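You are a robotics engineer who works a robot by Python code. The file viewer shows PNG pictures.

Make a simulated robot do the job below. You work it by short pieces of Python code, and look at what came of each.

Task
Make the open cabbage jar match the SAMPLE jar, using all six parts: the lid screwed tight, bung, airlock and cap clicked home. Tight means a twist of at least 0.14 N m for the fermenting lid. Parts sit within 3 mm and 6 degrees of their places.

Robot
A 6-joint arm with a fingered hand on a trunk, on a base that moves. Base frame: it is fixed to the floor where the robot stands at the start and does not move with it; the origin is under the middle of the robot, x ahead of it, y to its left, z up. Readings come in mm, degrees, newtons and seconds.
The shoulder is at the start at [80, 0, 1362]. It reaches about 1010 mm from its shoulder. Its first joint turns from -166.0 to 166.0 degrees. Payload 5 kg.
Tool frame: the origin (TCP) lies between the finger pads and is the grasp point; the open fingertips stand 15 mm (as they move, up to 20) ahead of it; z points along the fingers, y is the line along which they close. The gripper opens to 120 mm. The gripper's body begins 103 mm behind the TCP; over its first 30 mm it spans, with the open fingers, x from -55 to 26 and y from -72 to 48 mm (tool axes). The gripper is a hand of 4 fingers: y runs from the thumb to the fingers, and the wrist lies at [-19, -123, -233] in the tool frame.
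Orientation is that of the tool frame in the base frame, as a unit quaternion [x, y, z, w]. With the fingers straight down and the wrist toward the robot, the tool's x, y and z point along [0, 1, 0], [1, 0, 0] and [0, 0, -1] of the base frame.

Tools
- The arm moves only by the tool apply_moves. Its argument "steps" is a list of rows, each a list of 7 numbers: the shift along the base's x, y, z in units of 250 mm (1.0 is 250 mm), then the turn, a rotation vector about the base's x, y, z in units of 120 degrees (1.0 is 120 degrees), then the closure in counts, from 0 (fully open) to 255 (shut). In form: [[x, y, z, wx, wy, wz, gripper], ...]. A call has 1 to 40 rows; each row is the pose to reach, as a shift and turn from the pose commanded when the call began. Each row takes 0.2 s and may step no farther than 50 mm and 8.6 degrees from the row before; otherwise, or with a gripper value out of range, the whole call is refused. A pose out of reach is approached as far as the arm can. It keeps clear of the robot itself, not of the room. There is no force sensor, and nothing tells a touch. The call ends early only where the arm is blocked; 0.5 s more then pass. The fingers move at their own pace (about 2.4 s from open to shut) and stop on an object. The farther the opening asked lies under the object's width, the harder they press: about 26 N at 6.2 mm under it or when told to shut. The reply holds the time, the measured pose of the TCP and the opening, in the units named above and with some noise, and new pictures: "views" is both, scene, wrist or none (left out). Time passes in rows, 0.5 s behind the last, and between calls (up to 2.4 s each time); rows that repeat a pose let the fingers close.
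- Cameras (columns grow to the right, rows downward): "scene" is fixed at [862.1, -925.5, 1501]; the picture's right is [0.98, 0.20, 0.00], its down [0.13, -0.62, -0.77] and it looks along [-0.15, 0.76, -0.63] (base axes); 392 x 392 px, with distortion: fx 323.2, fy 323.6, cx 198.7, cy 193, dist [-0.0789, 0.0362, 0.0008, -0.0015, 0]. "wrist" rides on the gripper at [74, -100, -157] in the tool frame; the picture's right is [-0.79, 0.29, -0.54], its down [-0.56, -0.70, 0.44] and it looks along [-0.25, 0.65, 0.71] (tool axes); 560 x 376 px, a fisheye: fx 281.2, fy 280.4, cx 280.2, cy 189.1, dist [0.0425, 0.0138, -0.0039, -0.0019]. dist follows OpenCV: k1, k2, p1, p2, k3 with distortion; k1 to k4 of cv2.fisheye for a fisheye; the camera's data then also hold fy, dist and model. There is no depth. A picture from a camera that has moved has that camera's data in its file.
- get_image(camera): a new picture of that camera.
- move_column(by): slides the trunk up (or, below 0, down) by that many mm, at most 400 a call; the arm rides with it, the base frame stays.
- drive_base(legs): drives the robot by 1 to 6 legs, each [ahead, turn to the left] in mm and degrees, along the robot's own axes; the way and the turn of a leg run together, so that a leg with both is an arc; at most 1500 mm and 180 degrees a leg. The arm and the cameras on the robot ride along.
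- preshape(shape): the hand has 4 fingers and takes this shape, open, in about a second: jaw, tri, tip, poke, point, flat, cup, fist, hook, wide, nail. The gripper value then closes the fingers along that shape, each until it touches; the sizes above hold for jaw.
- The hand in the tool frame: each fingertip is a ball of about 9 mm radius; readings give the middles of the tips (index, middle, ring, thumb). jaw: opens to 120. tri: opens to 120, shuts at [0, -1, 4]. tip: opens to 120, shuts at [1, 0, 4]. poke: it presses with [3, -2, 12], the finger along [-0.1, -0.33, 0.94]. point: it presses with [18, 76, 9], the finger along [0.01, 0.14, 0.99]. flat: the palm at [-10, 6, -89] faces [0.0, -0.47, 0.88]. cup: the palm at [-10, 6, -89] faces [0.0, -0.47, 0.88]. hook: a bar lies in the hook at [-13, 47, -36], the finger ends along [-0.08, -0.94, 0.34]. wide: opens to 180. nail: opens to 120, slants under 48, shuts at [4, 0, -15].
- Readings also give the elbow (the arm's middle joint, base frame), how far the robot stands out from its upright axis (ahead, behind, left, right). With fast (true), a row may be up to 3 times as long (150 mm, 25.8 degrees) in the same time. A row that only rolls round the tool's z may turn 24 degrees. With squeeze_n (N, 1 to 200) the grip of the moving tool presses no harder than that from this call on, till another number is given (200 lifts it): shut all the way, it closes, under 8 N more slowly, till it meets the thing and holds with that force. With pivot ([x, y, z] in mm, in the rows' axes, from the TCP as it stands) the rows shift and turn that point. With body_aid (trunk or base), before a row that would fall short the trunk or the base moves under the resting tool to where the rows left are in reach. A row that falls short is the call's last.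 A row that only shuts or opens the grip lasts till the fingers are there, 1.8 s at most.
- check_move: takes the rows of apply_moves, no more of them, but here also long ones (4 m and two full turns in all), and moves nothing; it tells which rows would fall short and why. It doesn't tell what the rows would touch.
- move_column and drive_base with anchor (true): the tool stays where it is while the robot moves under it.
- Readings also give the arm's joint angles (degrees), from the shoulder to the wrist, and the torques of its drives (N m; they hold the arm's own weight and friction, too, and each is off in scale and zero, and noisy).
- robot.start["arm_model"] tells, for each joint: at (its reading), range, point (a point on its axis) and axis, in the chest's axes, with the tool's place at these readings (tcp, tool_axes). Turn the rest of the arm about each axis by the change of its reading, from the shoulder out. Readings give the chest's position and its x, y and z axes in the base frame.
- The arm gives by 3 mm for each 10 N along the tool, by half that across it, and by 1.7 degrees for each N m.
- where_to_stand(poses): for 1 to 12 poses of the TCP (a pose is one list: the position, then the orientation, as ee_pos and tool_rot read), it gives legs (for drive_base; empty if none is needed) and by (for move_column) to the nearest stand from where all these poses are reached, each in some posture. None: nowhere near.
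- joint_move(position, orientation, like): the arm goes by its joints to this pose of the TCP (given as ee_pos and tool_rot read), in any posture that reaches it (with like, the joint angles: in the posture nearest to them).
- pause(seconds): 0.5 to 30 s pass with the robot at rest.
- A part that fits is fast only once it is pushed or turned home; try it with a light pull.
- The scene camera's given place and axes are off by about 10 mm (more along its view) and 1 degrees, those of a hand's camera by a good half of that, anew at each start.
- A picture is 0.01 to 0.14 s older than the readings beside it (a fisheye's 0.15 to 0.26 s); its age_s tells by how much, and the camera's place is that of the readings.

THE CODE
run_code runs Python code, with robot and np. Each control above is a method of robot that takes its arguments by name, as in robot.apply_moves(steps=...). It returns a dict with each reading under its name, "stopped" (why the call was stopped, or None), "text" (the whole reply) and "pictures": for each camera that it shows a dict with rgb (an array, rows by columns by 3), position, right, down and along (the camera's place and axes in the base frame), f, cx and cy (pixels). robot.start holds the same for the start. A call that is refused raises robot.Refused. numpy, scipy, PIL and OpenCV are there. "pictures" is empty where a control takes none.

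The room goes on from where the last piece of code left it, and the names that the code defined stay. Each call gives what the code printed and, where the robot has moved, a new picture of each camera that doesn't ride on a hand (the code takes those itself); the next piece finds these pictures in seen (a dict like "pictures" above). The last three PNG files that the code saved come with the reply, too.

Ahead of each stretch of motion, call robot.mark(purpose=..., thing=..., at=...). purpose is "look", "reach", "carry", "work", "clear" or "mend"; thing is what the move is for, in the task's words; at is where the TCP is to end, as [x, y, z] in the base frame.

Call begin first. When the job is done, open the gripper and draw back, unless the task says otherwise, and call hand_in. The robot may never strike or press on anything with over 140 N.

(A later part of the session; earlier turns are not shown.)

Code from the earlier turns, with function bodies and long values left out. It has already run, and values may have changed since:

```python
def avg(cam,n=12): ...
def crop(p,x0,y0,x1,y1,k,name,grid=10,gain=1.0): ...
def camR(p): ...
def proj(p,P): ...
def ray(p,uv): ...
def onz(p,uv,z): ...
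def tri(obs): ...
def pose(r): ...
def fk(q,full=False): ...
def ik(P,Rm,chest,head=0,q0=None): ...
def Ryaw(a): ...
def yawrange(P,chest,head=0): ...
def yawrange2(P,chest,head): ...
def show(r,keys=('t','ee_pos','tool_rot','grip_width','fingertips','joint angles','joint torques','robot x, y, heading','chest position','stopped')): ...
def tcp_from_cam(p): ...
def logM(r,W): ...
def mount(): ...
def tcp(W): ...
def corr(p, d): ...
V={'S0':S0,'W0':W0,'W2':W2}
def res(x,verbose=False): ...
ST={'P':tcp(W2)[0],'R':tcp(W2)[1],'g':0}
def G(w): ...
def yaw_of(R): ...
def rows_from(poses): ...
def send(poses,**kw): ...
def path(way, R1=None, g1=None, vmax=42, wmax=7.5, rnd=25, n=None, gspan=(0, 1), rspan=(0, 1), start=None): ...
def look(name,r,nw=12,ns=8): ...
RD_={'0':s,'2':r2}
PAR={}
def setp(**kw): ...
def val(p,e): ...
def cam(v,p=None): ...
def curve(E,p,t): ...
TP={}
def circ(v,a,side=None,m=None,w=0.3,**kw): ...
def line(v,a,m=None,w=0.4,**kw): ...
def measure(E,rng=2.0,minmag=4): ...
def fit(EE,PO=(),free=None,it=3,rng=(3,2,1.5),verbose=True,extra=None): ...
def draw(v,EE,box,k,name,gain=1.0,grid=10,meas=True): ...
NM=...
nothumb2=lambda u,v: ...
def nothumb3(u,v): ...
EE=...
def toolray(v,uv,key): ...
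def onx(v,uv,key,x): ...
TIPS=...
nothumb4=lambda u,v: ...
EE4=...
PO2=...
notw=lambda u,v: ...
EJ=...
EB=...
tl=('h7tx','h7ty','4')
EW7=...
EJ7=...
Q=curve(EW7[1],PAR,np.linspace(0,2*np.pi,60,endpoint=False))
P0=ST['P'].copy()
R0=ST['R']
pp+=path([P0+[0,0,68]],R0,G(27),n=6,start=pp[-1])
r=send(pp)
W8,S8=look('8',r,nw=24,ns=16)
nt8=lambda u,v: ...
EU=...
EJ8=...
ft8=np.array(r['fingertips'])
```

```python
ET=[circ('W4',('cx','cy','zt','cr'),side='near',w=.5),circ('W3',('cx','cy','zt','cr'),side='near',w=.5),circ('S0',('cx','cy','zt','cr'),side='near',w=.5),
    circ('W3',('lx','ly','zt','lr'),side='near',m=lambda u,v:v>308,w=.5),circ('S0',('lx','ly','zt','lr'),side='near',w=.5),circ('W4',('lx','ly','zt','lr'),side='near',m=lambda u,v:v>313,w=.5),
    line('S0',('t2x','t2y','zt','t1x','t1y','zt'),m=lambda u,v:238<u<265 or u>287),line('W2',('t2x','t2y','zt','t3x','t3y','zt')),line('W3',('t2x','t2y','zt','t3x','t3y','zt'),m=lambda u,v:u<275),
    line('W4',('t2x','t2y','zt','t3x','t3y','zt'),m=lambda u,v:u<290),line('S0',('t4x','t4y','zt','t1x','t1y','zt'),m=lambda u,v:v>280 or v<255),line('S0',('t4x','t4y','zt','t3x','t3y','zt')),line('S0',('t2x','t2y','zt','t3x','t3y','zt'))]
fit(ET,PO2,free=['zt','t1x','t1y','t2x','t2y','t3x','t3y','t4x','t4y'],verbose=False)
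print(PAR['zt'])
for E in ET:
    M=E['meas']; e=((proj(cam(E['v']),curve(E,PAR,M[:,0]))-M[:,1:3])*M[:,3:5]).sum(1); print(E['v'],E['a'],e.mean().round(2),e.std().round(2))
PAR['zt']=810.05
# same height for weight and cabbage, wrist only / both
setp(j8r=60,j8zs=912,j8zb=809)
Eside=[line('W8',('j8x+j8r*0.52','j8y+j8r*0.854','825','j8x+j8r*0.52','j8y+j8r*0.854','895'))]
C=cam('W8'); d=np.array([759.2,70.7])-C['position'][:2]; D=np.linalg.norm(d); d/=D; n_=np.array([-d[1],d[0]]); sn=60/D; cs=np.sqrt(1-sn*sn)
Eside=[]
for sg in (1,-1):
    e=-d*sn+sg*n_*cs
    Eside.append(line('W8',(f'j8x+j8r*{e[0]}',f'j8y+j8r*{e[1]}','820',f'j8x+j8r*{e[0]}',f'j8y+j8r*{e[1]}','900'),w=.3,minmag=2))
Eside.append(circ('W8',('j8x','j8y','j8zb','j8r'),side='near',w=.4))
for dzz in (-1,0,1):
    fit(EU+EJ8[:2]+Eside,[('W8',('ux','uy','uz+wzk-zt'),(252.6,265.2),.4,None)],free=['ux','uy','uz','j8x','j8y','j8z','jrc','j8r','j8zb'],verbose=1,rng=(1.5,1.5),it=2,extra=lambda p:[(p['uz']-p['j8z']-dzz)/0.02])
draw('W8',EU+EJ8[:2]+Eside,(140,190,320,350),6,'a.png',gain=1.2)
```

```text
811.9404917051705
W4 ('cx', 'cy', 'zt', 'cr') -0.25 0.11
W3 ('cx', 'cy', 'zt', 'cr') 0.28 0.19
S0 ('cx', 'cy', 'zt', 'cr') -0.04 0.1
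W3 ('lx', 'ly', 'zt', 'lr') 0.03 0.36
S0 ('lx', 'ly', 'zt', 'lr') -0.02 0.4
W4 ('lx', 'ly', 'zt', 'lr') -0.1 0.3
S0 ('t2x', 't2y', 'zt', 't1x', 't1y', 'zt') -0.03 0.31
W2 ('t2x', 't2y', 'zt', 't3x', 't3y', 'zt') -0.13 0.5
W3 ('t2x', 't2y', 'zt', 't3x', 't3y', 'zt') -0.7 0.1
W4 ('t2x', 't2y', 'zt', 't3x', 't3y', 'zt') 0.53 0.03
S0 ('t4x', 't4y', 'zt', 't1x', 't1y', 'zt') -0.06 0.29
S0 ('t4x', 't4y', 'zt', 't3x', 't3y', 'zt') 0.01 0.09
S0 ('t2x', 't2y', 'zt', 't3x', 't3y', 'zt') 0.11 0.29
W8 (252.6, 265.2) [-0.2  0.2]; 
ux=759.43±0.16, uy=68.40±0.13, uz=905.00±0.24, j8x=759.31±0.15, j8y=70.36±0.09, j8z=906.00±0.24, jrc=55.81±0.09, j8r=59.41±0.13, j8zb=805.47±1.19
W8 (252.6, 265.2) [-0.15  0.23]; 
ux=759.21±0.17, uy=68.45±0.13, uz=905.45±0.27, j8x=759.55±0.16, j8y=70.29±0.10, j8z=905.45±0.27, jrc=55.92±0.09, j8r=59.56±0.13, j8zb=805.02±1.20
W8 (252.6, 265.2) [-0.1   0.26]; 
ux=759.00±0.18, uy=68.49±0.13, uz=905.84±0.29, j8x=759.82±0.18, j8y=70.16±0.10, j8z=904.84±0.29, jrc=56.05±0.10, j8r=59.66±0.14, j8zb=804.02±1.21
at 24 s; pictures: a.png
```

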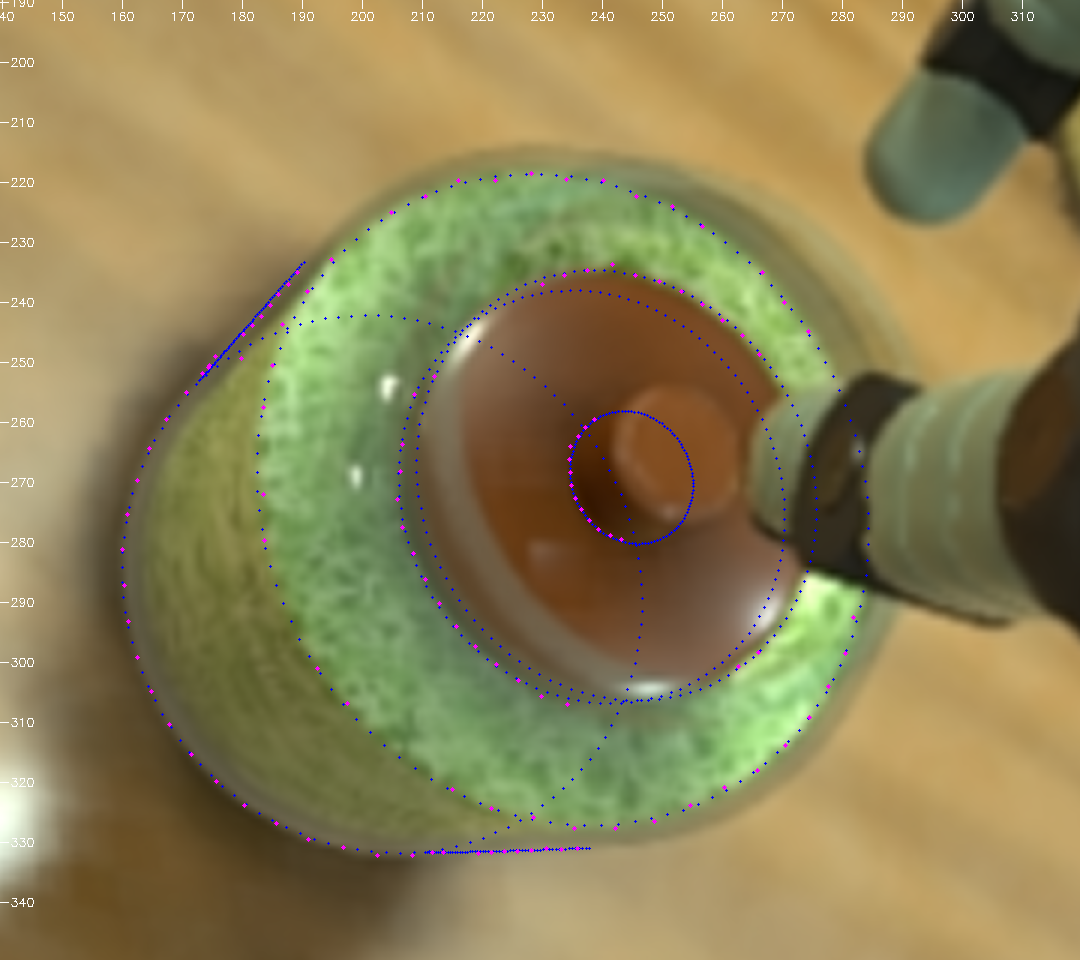

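```python
for cz in (1484,1520,1555):
    ch=np.array([231,-197,cz],float)
    o=yawrange2((759.4,70.5,965),ch,-44.8); print(cz,min(o),max(o))
    if cz!=1520:
        for a in sorted(o)[::3]: print('   ',a,o[a])
    o=yawrange2((924,-519,843),ch,-44.8); print('  lid',None if not o else (min(o),max(o)))
    o=yawrange2((759.4,70.5,1060),ch,-44.8); print('  top',None if not o else (min(o),max(o)))
```

```text
1484 -60 190
    -60 [ -92.   30.    0.   74.  -38. -112.   95.]
    -30 [-91.  21.   0.  90. -36. -98.  67.]
    0 [-86.  14.   0.  99. -23. -84.  37.]
    30 [-78.  12.   0. 102.  -2. -77.   3.]
    60 [-71.  16.   0.  97.  20. -81. -32.]
    90 [-67.  23.   0.  85.  34. -92. -61.]
    120 [ -67.   33.    0.   69.   38. -104.  -89.]
    150 [ -70.   44.    0.   50.   33. -113. -117.]
    180 [ -75.   55.    0.   28.   19. -114. -147.]
  lid (-80, 20)
  top (-40, 120)
1520 -120 170
  lid (-70, 10)
  top (-50, 130)
1555 -100 150
    -100 [ -88.   49.    0.   28.  -22. -106.  143.]
    -70 [ -91.   34.    0.   56.  -34. -105.  112.]
    -40 [-92.  22.   0.  75. -37. -94.  83.]
    -10 [-88.  14.   0.  87. -29. -79.  53.]
    20 [-81.  10.   0.  93. -10. -67.  17.]
    50 [-73.  12.   0.  90.  14. -68. -23.]
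    80 [-68.  19.   0.  80.  31. -79. -58.]
    110 [-67.  29.   0.  64.  37. -91. -87.]
    140 [ -69.   42.    0.   41.   33.  -99. -115.]
  lid (-50, -10)
  top (-60, 140)
at 24 s; pictures: none, as the robot has not moved
```

```python
robot.mark(purpose='reach',thing='lid',at=[924,-519,843])
r=robot.move_column(by=25); show(r,('ee_pos','chest position','stopped')); ST['P']=ST['P']+[0,0,25]
r=robot.preshape(shape='tri'); ST['g']=0
Rl=Ryaw(-15)
Pl=np.array([PAR['lx'],PAR['ly'],872])
pp=path([(Pl[0]-10,Pl[1]+30,990),Pl],Rl,G(66),vmax=44,rnd=110,gspan=(0,0.6),rspan=(0,0.85))
print(len(pp))
r=send(pp); show(r)
W9,S9=look('9',r); TP['9']=tcp(W9)
crop(W9,175,135,365,345,5,'a.png')
crop(S9,230,250,320,345,11,'b.png',grid=5)
```

```text
ee_pos [762.7, 72.7, 1027.8]
chest position [230.8, -196.6, 1507.8]
stopped None
21
t 30.8
ee_pos [925.0, -519.4, 870.7]
tool_rot [0.792, 0.61, 0.001, -0.001]
grip_width 66.7
fingertips [[11.1, 41.9, 4.6], [-12.1, 42.6, 4.6], [-33.2, -7.7, -65.3], [0.3, -43.8, 4.3]]
joint angles [-18.4, 30.3, 0.0, 54.1, 9.4, -48.4, -15.5]
joint torques [-0.23, 25.7, -0.57, 7.66, 0.2, 0.85, 0.03]
robot x, y, heading [229.1, -195.0, -44.8]
chest position [230.7, -196.7, 1507.8]
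stopped None
tcp(cam) [ 923.5 -520.1  871. ] cmd [ 924.  -519.4  872. ] rot err [ 0.16 -0.04  0.2 ] yaw -14.8
at 31 s; pictures: scene, a.png, b.png
```

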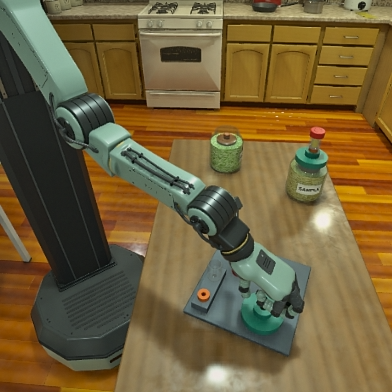

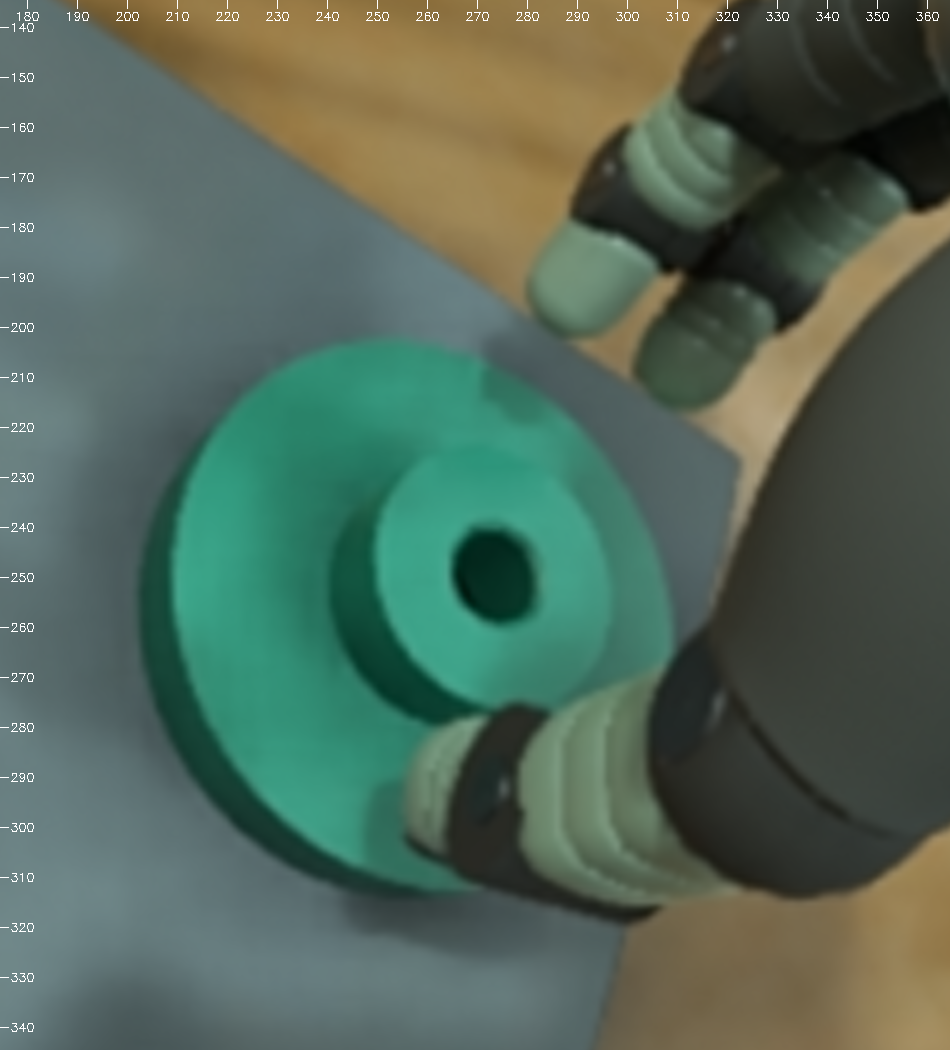

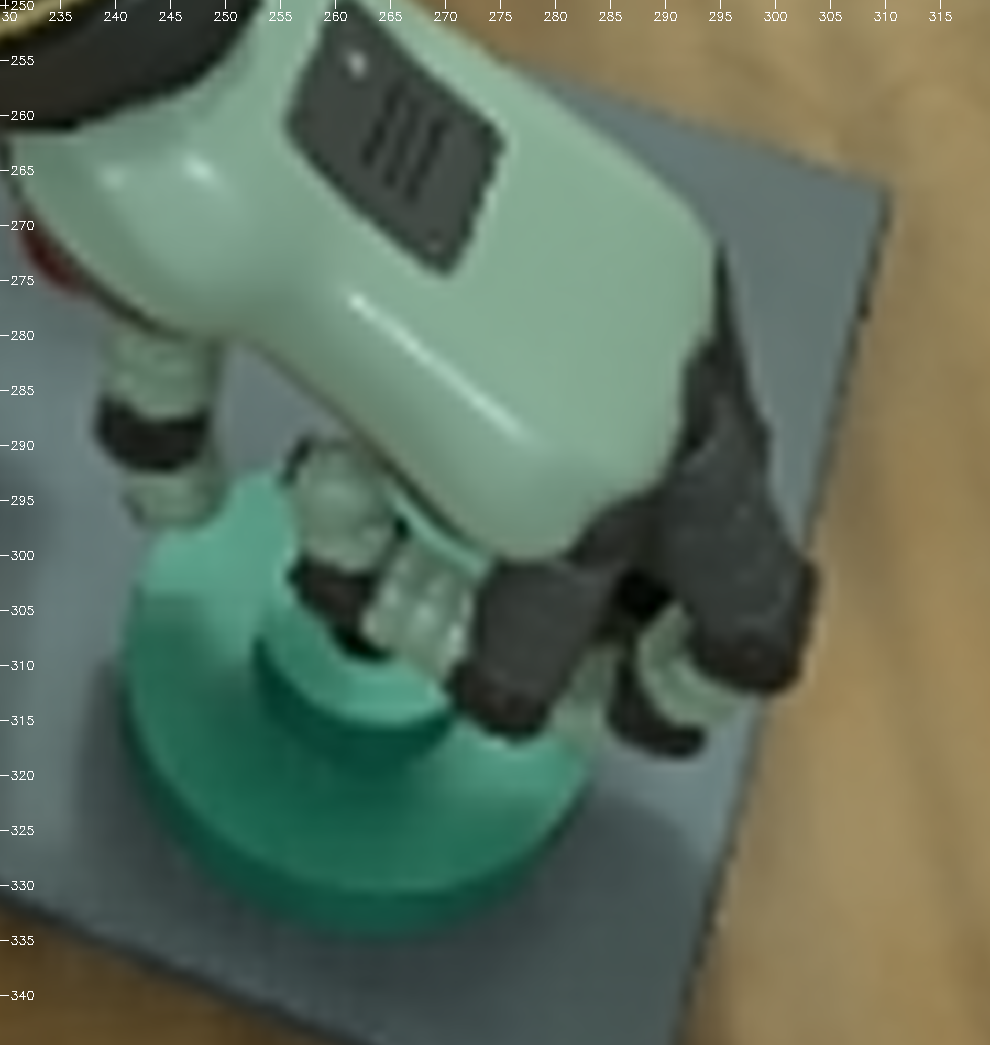

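```python
setp(l9x=PAR['lx'],l9y=PAR['ly'],l9z=PAR['lz'])
nt=lambda u,v: not(u>253 and v>273) and not (u>300 and v>258)
def lidE(v,x,y,z,m,**kw): 
    return [circ(v,(x,y,z,'lr'),m=m,**kw),circ(v,(x,y,z+'+lzb-lz','lrb'),side='near',m=m,**kw),circ(v,(x,y,z+'+lzb-lz','lrh'),m=m,**kw)]
E9=lidE('W9','l9x','l9y','l9z',nt)
fit(E9,free=['l9x','l9y','l9z'],verbose=2)
print(PAR['lx'],PAR['ly'],PAR['lz'])
draw('W9',E9,(175,175,345,345),6,'a.png')
```

```text
W9 ('l9x', 'l9y', 'l9z', 'lr') 35 mean -0.01 rms 0.13
W9 ('l9x', 'l9y', 'l9z+lzb-lz', 'lrb') 17 mean 0.08 rms 0.12
W9 ('l9x', 'l9y', 'l9z+lzb-lz', 'lrh') 27 mean 0.07 rms 0.27

l9x=922.88±0.12, l9y=-520.48±0.11, l9z=827.24±0.24
924.0179432841205 -519.4061495578572 829.7763683659945
at 31 s; pictures: a.png
```

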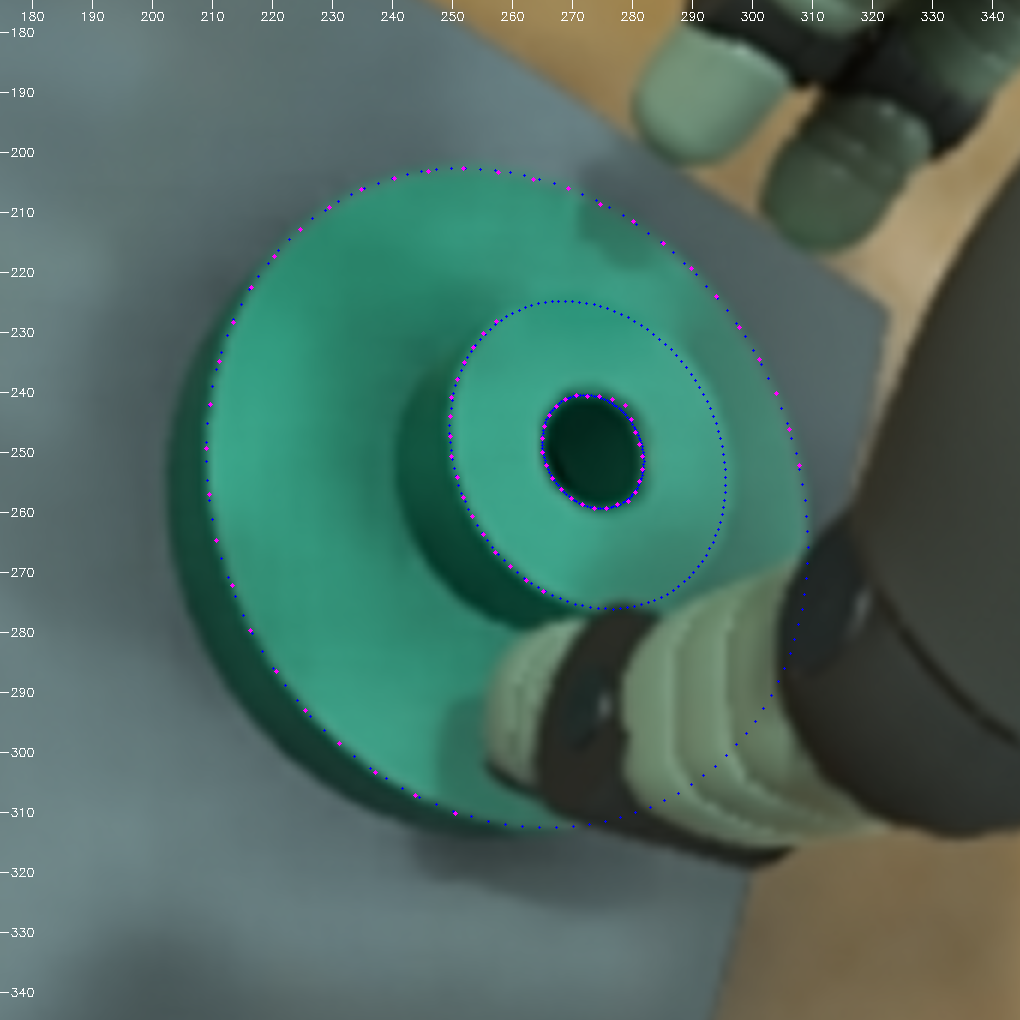

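```python
def laststep(L,n): return L*(1/0.75)*(1/n)**2/0.5
u=lambda v:np.array(v,float)/np.linalg.norm(v)
LAG={'W3':u([42,42,-242])*laststep(249,8),'W4':u([-1.5,2,-37])*laststep(37,8),'W6':u([-10,30,-35])*laststep(600,20),'W7':u([0,0,-1])*laststep(60,6),'W8':u([0,0,1])*laststep(68,6),'W9':u([10,-30,-118])*laststep(680,21)}
print(LAG)
setp(klag=(0.2,0.4))
def cam(v,p=None):
    p=PAR if p is None else p
    k='ds' if v[0]=='S' else 'dw'
    q=corr(V[v],np.array([p[k+str(i)] for i in range(6)]))
    if v in LAG: q['position']=q['position']-p['klag']*LAG[v]
    return q
# per view small pose noise
VN=['W0','W2','W3','W4','W6','W7','W8','W9']
_cam0=cam
def cam(v,p=None):
    p=PAR if p is None else p
    q=_cam0(v,p)
    if v+'nx' in p: q['position']=q['position']+np.array([p[v+'nx'],p[v+'ny'],p[v+'nz']])
    return q
for v in VN:
    for a in 'xyz': setp(**{v+'n'+a:(0,0.5)})
E9=lidE('W9','lx','ly','lz',nt)
def rename(E,mp):
    E=dict(E); a=[]
    for e in E['a']:
        for k_,v_ in mp.items(): e=e.replace(k_,v_)
        a.append(e)
    E['a']=tuple(a); return E
EJall=EJ+EJ7[:3]+[rename(E,{'j8x':'jx','j8y':'jy','j8zb':'jzb','j8z':'jzc','j8r':'jrb'}) for E in EJ8[:3]+Eside]
ft9=RD_['9']['fingertips']
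TIPS=[t for t in TIPS]+[('S8',ft8[0],(234.5,115.7),1.0,'8'),('S8',ft8[3],(220.3,116),1.0,'8')]
# tips in the wrist picture do not depend on the lag
TP['4w']=TP['4']; V['W4t']=V['W4']; V['W9t']=V['W9']; V['W8t']=V['W8']; V['W2t']=V['W2']
TIPS=[((t[0]+'t',)+t[1:]) if t[0] in('W4','W2') else t for t in TIPS]
TIPS+=[('W9t',ft9[0],(290.8,191.3),1.0,'9'),('W9t',ft9[1],(311.8,206),1.0,'9'),('W8t',ft8[0],(295.2,215.8),1.0,'8')]
ALL=EE+EE4+EB+E9+EJall+EU
FREE=[k for k in PAR if k[0] not in 'sh' and k not in('ztab','jry') and not k.startswith('j8') and not k.startswith('l9')]
import time; t0=time.time()
fit(ALL,PO2+[('W9',NM['tray_NR'],(323.3,226.8),.5,None)]+TIPS,free=FREE,rng=(1.5,1.5),it=2,verbose=1); print(time.time()-t0)
```

```text
{'W3': array([  1.74871716,   1.74871716, -10.07594172]), 'W4': array([-0.06235782,  0.08314376, -1.53815953]), 'W6': array([-0.8479983 ,  2.54399491, -2.96799406]), 'W7': array([ 0.        ,  0.        , -4.44444444]), 'W8': array([0.        , 0.        , 5.03703704]), 'W9': array([ 0.3365863 , -1.0097589 , -3.97171834])}
S0 (231.5, 235.8) [-0.06  0.13]; W0 (426.7, 322.8) [0.29 0.05]; S0 (240.0, 265.8) [ 0.06 -0.01]; W0 (431.3, 321.7) [ 0.07 -0.56]; S0 (274.5, 262.3) [0.01 0.08]; W0 (432.3, 294.3) [-0.07 -0.18]; S0 (263.3, 306.3) [-0.18  0.08]; W0 (452.0, 313.2) [ 0.17 -0.18]; S0 (203.1, 293.8) [ 0.04 -0.24]; W0 (450.4, 351.3) [0.1  0.09]; S0 (223.2, 237.3) [-0.22  0.13]; W0 (406.7, 330.3) [-0.12 -0.23]; S0 (310.5, 266.5) [-0.13  0.24]; W0 (420.5, 267.0) [-0.02  0.18]; S0 (182.8, 310.5) [ 0.51 -0.38]; W0 (444.5, 365.8) [-0.28  0.54]; S0 (226.3, 269.5) [-0.33 -0.25]; W0 (435, 333.2) [-0.05 -0.37]; S0 (190.8, 302.2) [0.19 0.06]; W0 (449.5, 360) [-0.18  0.31]; W2 (142.2, 358.7) [0.11 0.25]; W2 (177.3, 323.5) [-0.27 -0.15]; W2 (152.0, 274.2) [-0.13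 -0.03]; W2 (230.2, 267.7) [-0.11  0.1 ]; W2 (120.6, 225.4) [-0.05 -0.14]; W2 (265.3, 357.2) [ 0.44 -0.1 ]; W2 (195.8, 339.4) [ 0.13 -0.1 ]; W2 (247.8, 233.0) [ 0.29 -0.1 ]; S0 (288.6, 354.4) [-0.48  0.02]; W3 (253.5, 257.2) [-0.23 -0.37]; W3 (362.7, 313.7) [-0.13 -0.38]; W3 (247.7, 358.8) [-0.18 -0.32]; W3 (237.3, 174.3) [-0.88 -0.23]; W4 (279.5, 243.4) [ 0.06 -0.04]; W4 (274.8, 358.7) [-0.32 -0.18]; W4 (255, 156) [0.47 0.18]; W9 (323.3, 226.8) [-0.1  -0.23]; S0 (187.3, 51.7) [ 0.51 -0.66]; S0 (249.3, 160.3) [ 0.57 -0.04]; S0 (298.2, 202.3) [ 0.52 -0.48]; S0 (261.2, 255.3) [-0.09 -0.06]; W4t (298.2, 209.0) [-1.04  0.1 ]; W4t (274.5, 279) [1.48 2.85]; W2t (299.8, 170) [-0.09  0.07]; W2t (319, 183.8) [-0.99 -0.01]; W2t (257.5, 330) [-0.28  1.84]; S8 (234.5, 115.7) [0.09 0.14]; S8 (220.3, 116) [0.5  0.51]; W9t (290.8, 191.3) [0.41 0.16]; W9t (311.8, 206) [ 1.09 -0.02]; W8t (295.2, 215.8) [-0.85 -0.79]; 
ds0=-3.47±2.11, dw0=-5.12±0.44, ds1=0.93±1.87, dw1=3.28±0.42, ds2=3.42±1.45, dw2=-5.77±0.86, ds3=-0.75±0.11, dw3=-0.60±0.05, ds4=0.25±0.13, dw4=-0.21±0.06, ds5=0.45±0.12, dw5=0.22±0.06, zt=809.23±1.16, wx=947.31±0.59, wy=-388.36±0.59, wzk=839.91±1.07, lx=924.12±0.56, ly=-521.30±0.66, lzb=845.23±0.97, cx=862.29±0.54, cy=-406.24±0.55, cz=828.71±0.98, fx=829.87±0.55, fy=-334.08±0.53, fz=856.50±0.94, bx=786.37±0.56, by=-513.42±0.65, bz=844.97±1.04, t1x=804.72±1.32, t1y=-300.83±1.66, t2x=1045.32±0.93, t2y=-360.90±0.83, t3x=985.56±0.87, t3y=-603.15±0.99, t4x=745.15±1.07, t4y=-543.25±1.26, r1x=828.50±0.89, r1y=-426.08±0.95, r2x=761.73±1.24, r2y=-533.18±1.43, rz=832.14±1.43, wr=35.59±0.15, wz=822.29±1.00, wrk=10.80±0.19, wzb=824.13±1.07, lr=48.74±0.10, lz=828.91±0.99, lrb=21.74±0.08, lrh=8.00±0.05, cr=21.18±0.06, fr=10.90±0.10, br=13.97±0.17, brh=4.82±0.24, jx=761.04±0.68, jy=69.42±0.53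, jzc=904.20±0.90, jrc=56.05±0.14, jrb=59.63±0.19, jzr=944.20±1.07, jrr=43.31±1.07, jri=37.43±0.31, jzb=804.95±1.34, wr2=34.73±0.18, wz2=811.76±1.01, ux=761.00±0.70, uy=67.46±0.54, uz=902.96±1.14, klag=0.12±0.09, W0nx=-0.39±0.52, W0ny=0.28±0.52, W0nz=-0.26±0.52, W2nx=-0.08±0.39, W2ny=0.03±0.39, W2nz=-0.03±0.42, W3nx=-0.14±0.32, W3ny=-0.66±0.37, W3nz=-1.83±0.96, W4nx=-0.14±0.32, W4ny=-0.01±0.35, W4nz=0.18±0.42, W6nx=0.33±0.32, W6ny=-1.30±0.42, W6nz=-0.54±0.62, W7nx=0.00±0.30, W7ny=0.34±0.36, W7nz=0.72±0.66, W8nx=0.14±0.30, W8ny=0.09±0.35, W8nz=0.13±0.49, W9nx=0.99±0.40, W9ny=0.37±0.39, W9nz=1.52±0.60
46.85465931892395
at 31 s; pictures: none, as the robot has not moved
```

```python
Pl=np.array([923.6,-520.4,842.8])-Rl.apply([-0.3,0,0])
pp=path([Pl],Rl,G(54),n=4)+[(Pl,Rl,255)]
r=send(pp,squeeze_n=26); show(r)
W10,S10=look('10',r); TP['10']=tcp(W10)
crop(W10,195,135,385,345,5,'a.png')
```

```text
t 32.5
ee_pos [923.6, -520.0, 844.7]
tool_rot [0.795, 0.607, 0.002, 0.0]
grip_width 39.7
fingertips [[10.5, 28.2, 3.9], [-11.9, 28.6, 4.4], [-32.5, -8.0, -71.6], [1.3, -25.0, 1.4]]
joint angles [-18.5, 31.6, 0.0, 47.0, 10.1, -42.5, -16.2]
joint torques [-0.24, 23.5, -0.24, 5.73, -0.03, 0.31, -0.05]
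robot x, y, heading [229.1, -195.0, -44.8]
chest position [230.5, -195.8, 1508.7]
stopped None
tcp(cam) [ 924.7 -519.4  843.6] cmd [ 923.7 -520.1  842.8] rot err [ 0.15 -0.23 -0.36] yaw -15.4
at 32 s; pictures: scene, a.png
```

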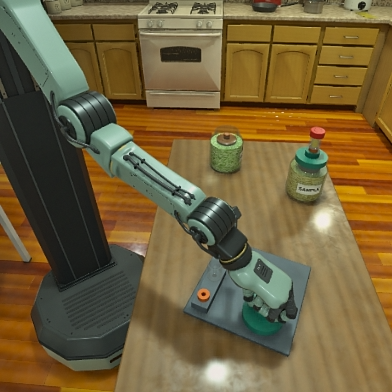

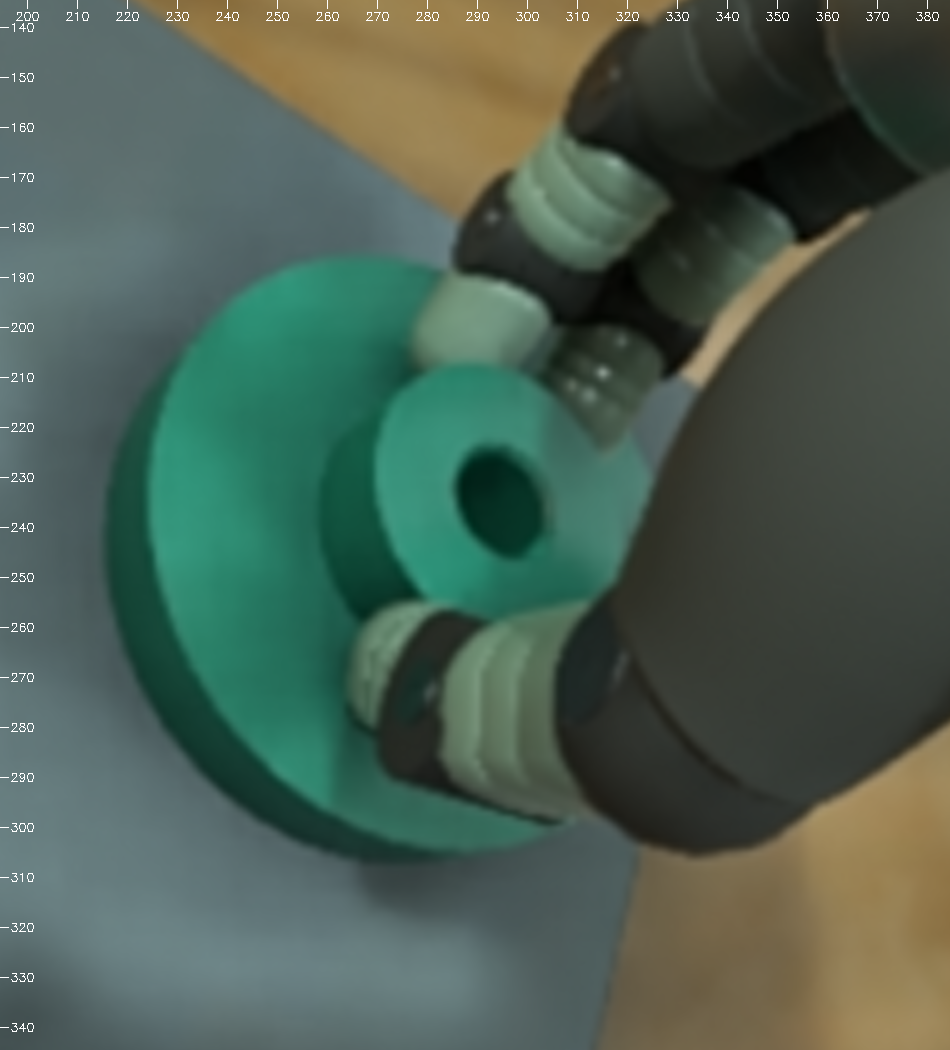

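```python
def inhand_lid(v,key,pre,x=0,y=1,z=16,box=(195,160,345,330)):
    setp(**{pre+'x':x,pre+'y':y,pre+'z':z,pre+'tx':(0,8),pre+'ty':(0,8)})
    V[v+'t']=V[v]; v=v+'t'
    kw=dict(tool=key,tilt=(pre+'tx',pre+'ty',pre+'z'))
    a=(pre+'x',pre+'y')
    E=[circ(v,a+(pre+'z','lr'),m=lambda u,v:(u<279 and v<200) or (u<262) or (v>297 and u<296),**kw),
       circ(v,a+(pre+'z-lzb+lz','lrb'),m=lambda u,v:(u<298 and v<250),**kw),
       circ(v,a+(pre+'z-lzb+lz','lrh'),**kw),
       circ(v,a+(pre+'z','lrb'),m=lambda u,v:(u<266 and 225<v<254),w=.5,**kw)]
    fit(E,free=[pre+k for k in('x','y','z','tx','ty')],verbose=2,rng=(4,3,1.5))
    draw(v,E,box,6,'a.png',gain=1.2); return E
E=inhand_lid('W10','10','k10')
robot.mark(purpose='carry',thing='lid',at=[760,70,968])
Rs=Ryaw(150)
Pj=np.array([760.3,70,998])-Rs.apply([PAR['k10x'],PAR['k10y'],0])
P0=ST['P']
pp=path([(P0[0],P0[1],940),(Pj[0]+15,Pj[1]-60,1025),Pj],Rs,255,vmax=42,wmax=8.3,rnd=[70,60],rspan=(0.07,0.98))
pp.append(pp[-1])
print(len(pp)); c=robot.check_move(steps=rows_from(pp)); print(c['text'])
```

```text
W10t ('k10x', 'k10y', 'k10z', 'lr') 27 mean 0.07 rms 0.21
W10t ('k10x', 'k10y', 'k10z-lzb+lz', 'lrb') 20 mean -0.24 rms 0.41
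W10t ('k10x', 'k10y', 'k10z-lzb+lz', 'lrh') 28 mean -0.25 rms 0.47
W10t ('k10x', 'k10y', 'k10z', 'lrb') 9 mean 0.03 rms 0.19

k10x=-1.14±0.13, k10y=3.40±0.19, k10z=15.62±0.26, k10tx=0.80±0.29, k10ty=0.22±0.32
31
would fall short: row 23, 24, 25, 26, 27 (row 23: joint 5 at its end (1 is at the shoulder); short by 17.0 mm and 4.0 degrees; another posture of the arm reaches the last pose; with body_aid the robot looks for a place from which the rows are in reach)
fingertips at the last pose, as now bent (base frame): [[733.0, 72.0, 994.0], [744.0, 92.0, 994.0], [786.0, 92.0, 1070.0], [784.0, 54.0, 996.0]]
at 32 s; pictures: scene, a.png
```

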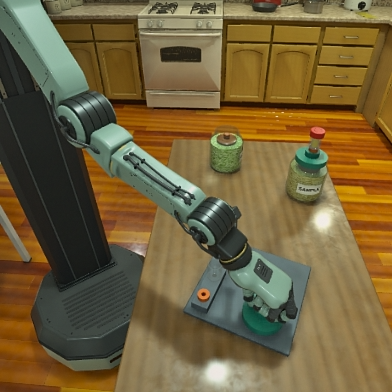

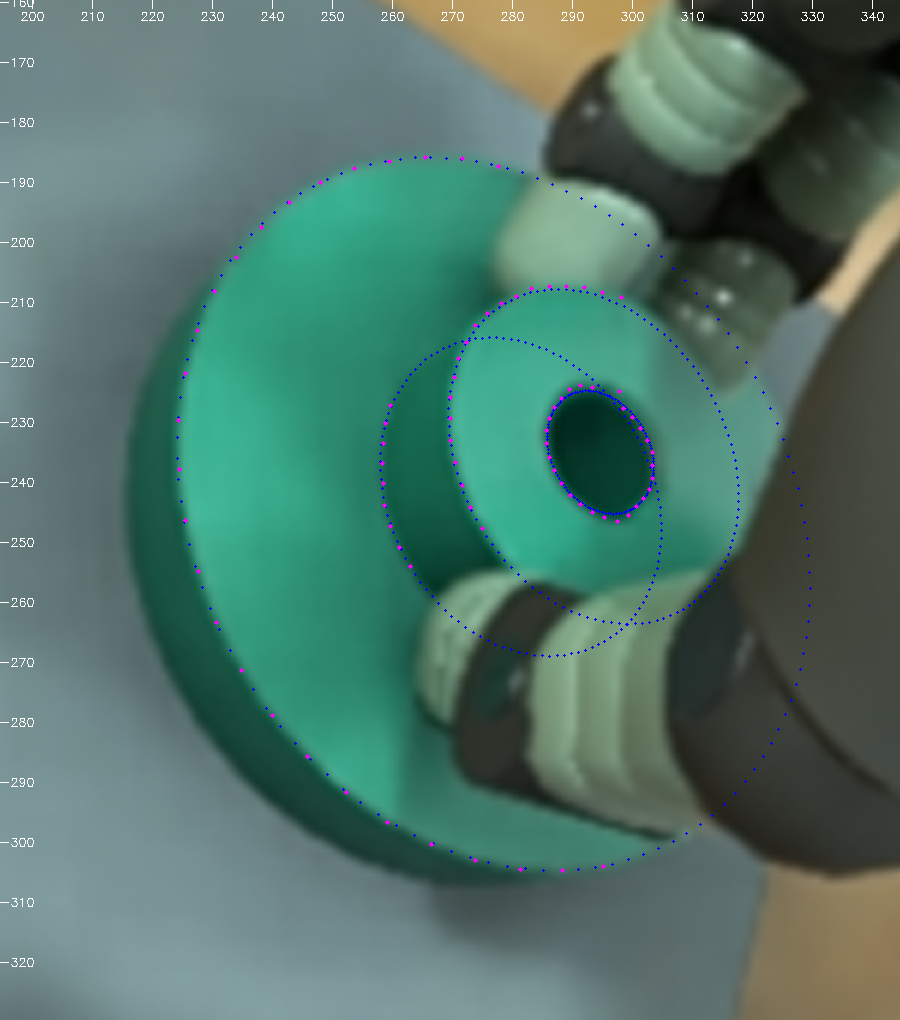

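```python
Rs=Ryaw(140)
Pj=np.array([760.3,70,994])-Rs.apply([PAR['k10x'],PAR['k10y'],0])
pp=path([(P0[0],P0[1],930),(Pj[0]+25,Pj[1]-110,1005),Pj],Rs,255,vmax=42,wmax=8.3,rnd=[70,60],rspan=(0.06,1.0))
pp.append(pp[-1])
print(len(pp)); c=robot.check_move(steps=rows_from(pp)); print(c['text'])
q=np.array(r['joint angles'])
for P_,R_,g_ in pp:
    q,e=ik(P_,R_.as_matrix(),np.array([230.7,-196.7,1508]),-44.8,q); print(P_.round(),round(yaw_of(R_)),q.round(),round(e,1))
```

```text
28
every row is in reach
fingertips at the last pose, as now bent (base frame): [[734.0, 77.0, 990.0], [748.0, 95.0, 990.0], [790.0, 87.0, 1066.0], [781.0, 50.0, 992.0]]
[ 924. -520.  845.] -15 [-18.  32.   0.  47.  10. -43. -16.] 0.0
[ 924. -520.  853.] -15 [-18.  31.   0.  50.  10. -45. -16.] 0.0
[ 924. -520.  865.] -15 [-18.  30.   0.  53.   9. -47. -15.] 0.0
[ 924. -520.  883.] -15 [-18.  30.   0.  57.   9. -51. -15.] 0.0
[ 923. -516.  905.] -10 [-18.  29.   0.  61.  13. -56. -21.] 0.0
[ 918. -499.  925.] -3 [-18.  28.   0.  67.  16. -61. -27.] 0.0
[ 909. -470.  937.] 5 [-19.  27.   0.  71.  20. -66. -34.] 0.0
[ 900. -438.  943.] 13 [-20.  25.   0.  75.  23. -71. -40.] 0.0
[ 891. -406.  948.] 21 [-21.  24.   0.  78.  26. -75. -45.] 0.0
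[ 882. -374.  953.] 29 [-23.  23.   0.  80.  28. -79. -50.] 0.0
[ 873. -342.  958.] 37 [-25.  22.   0.  82.  31. -83. -55.] 0.0
[ 863. -310.  963.] 45 [-27.  22.   0.  83.  32. -87. -59.] 0.0
[ 854. -277.  968.] 53 [-30.  22.   0.  84.  34. -90. -63.] 0.0
[ 845. -245.  973.] 62 [-33.  22.   0.  84.  35. -94. -67.] 0.0
[ 836. -213.  978.] 70 [-36.  23.   0.  84.  36. -97. -71.] 0.0
[ 827. -181.  983.] 78 [ -39.   24.    0.   84.   37. -100.  -74.] 0.0
[ 817. -149.  988.] 86 [ -43.   25.    0.   83.   38. -103.  -78.] 0.0
[ 808. -117.  993.] 94 [ -46.   26.    0.   82.   39. -106.  -81.] 0.0
[799. -85. 998.] 102 [ -50.   28.    0.   80.   39. -108.  -85.] 0.0
[ 790.  -52. 1001.] 110 [ -54.   30.    0.   77.   39. -110.  -88.] 0.0
[ 782.  -21. 1001.] 118 [ -58.   32.    0.   73.   39. -111.  -93.] 0.0
[ 776.    6. 1000.] 125 [ -61.   34.    0.   69.   38. -112.  -97.] 0.0
[771.  28. 998.] 130 [ -64.   36.    0.   65.   37. -112. -100.] 0.0
[767.  45. 996.] 135 [ -66.   38.    0.   62.   36. -112. -103.] 0.0
[764.  57. 995.] 138 [ -67.   39.    0.   59.   36. -112. -105.] 0.0
[763.  65. 994.] 139 [ -68.   40.    0.   57.   36. -111. -107.] 0.0
[762.  67. 994.] 140 [ -69.   40.    0.   57.   35. -111. -107.] 0.0
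[762.  67. 994.] 140 [ -69.   40.    0.   57.   35. -111. -107.] 0.0
at 32 s; pictures: scene
```

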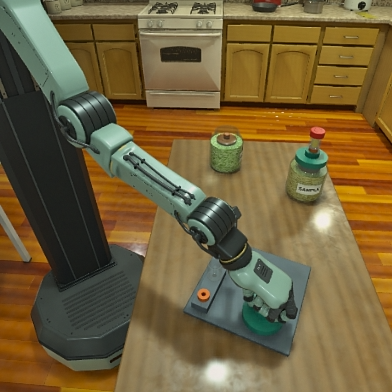

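```python
r=send(pp); show(r)
W11,S11=look('11',r,nw=20,ns=16); TP['11']=tcp(W11)
E=inhand_lid('W11','11','k11',PAR['k10x'],PAR['k10y'],PAR['k10z'])
crop(W11,140,160,350,350,5,'b.png',gain=1.2)
crop(S11,195,90,260,180,13,'c.png',grid=5)
```

```text
t 38.2
ee_pos [761.4, 66.3, 994.8]
tool_rot [-0.42, 0.907, 0.0, 0.0]
grip_width 37.1
fingertips [[10.6, 27.0, 5.1], [-12.1, 27.7, 4.6], [-32.6, -5.1, -77.1], [0.9, -26.1, 2.7]]
joint angles [-68.5, 40.2, 0.0, 57.1, 35.5, -111.2, -107.0]
joint torques [-0.12, 26.46, 0.18, 5.92, 1.09, -0.82, -0.02]
robot x, y, heading [229.1, -195.0, -44.8]
chest position [230.9, -195.8, 1508.7]
stopped None
tcp(cam) [761.6  65.8 993.4] cmd [762.2  66.9 994. ] rot err [ 0.   -0.08 -0.28] yaw 139.7
W11t ('k11x', 'k11y', 'k11z', 'lr') 23 mean 0.07 rms 0.18
W11t ('k11x', 'k11y', 'k11z-lzb+lz', 'lrb') 20 mean -0.42 rms 0.55
W11t ('k11x', 'k11y', 'k11z-lzb+lz', 'lrh') 21 mean -0.17 rms 0.51
W11t ('k11x', 'k11y', 'k11z', 'lrb') 9 mean -0.17 rms 0.17

k11x=-1.64±0.13, k11y=2.54±0.19, k11z=16.84±0.28, k11tx=0.93±0.27, k11ty=1.08±0.33
at 38 s; pictures: scene, a.png, b.png, c.png
```

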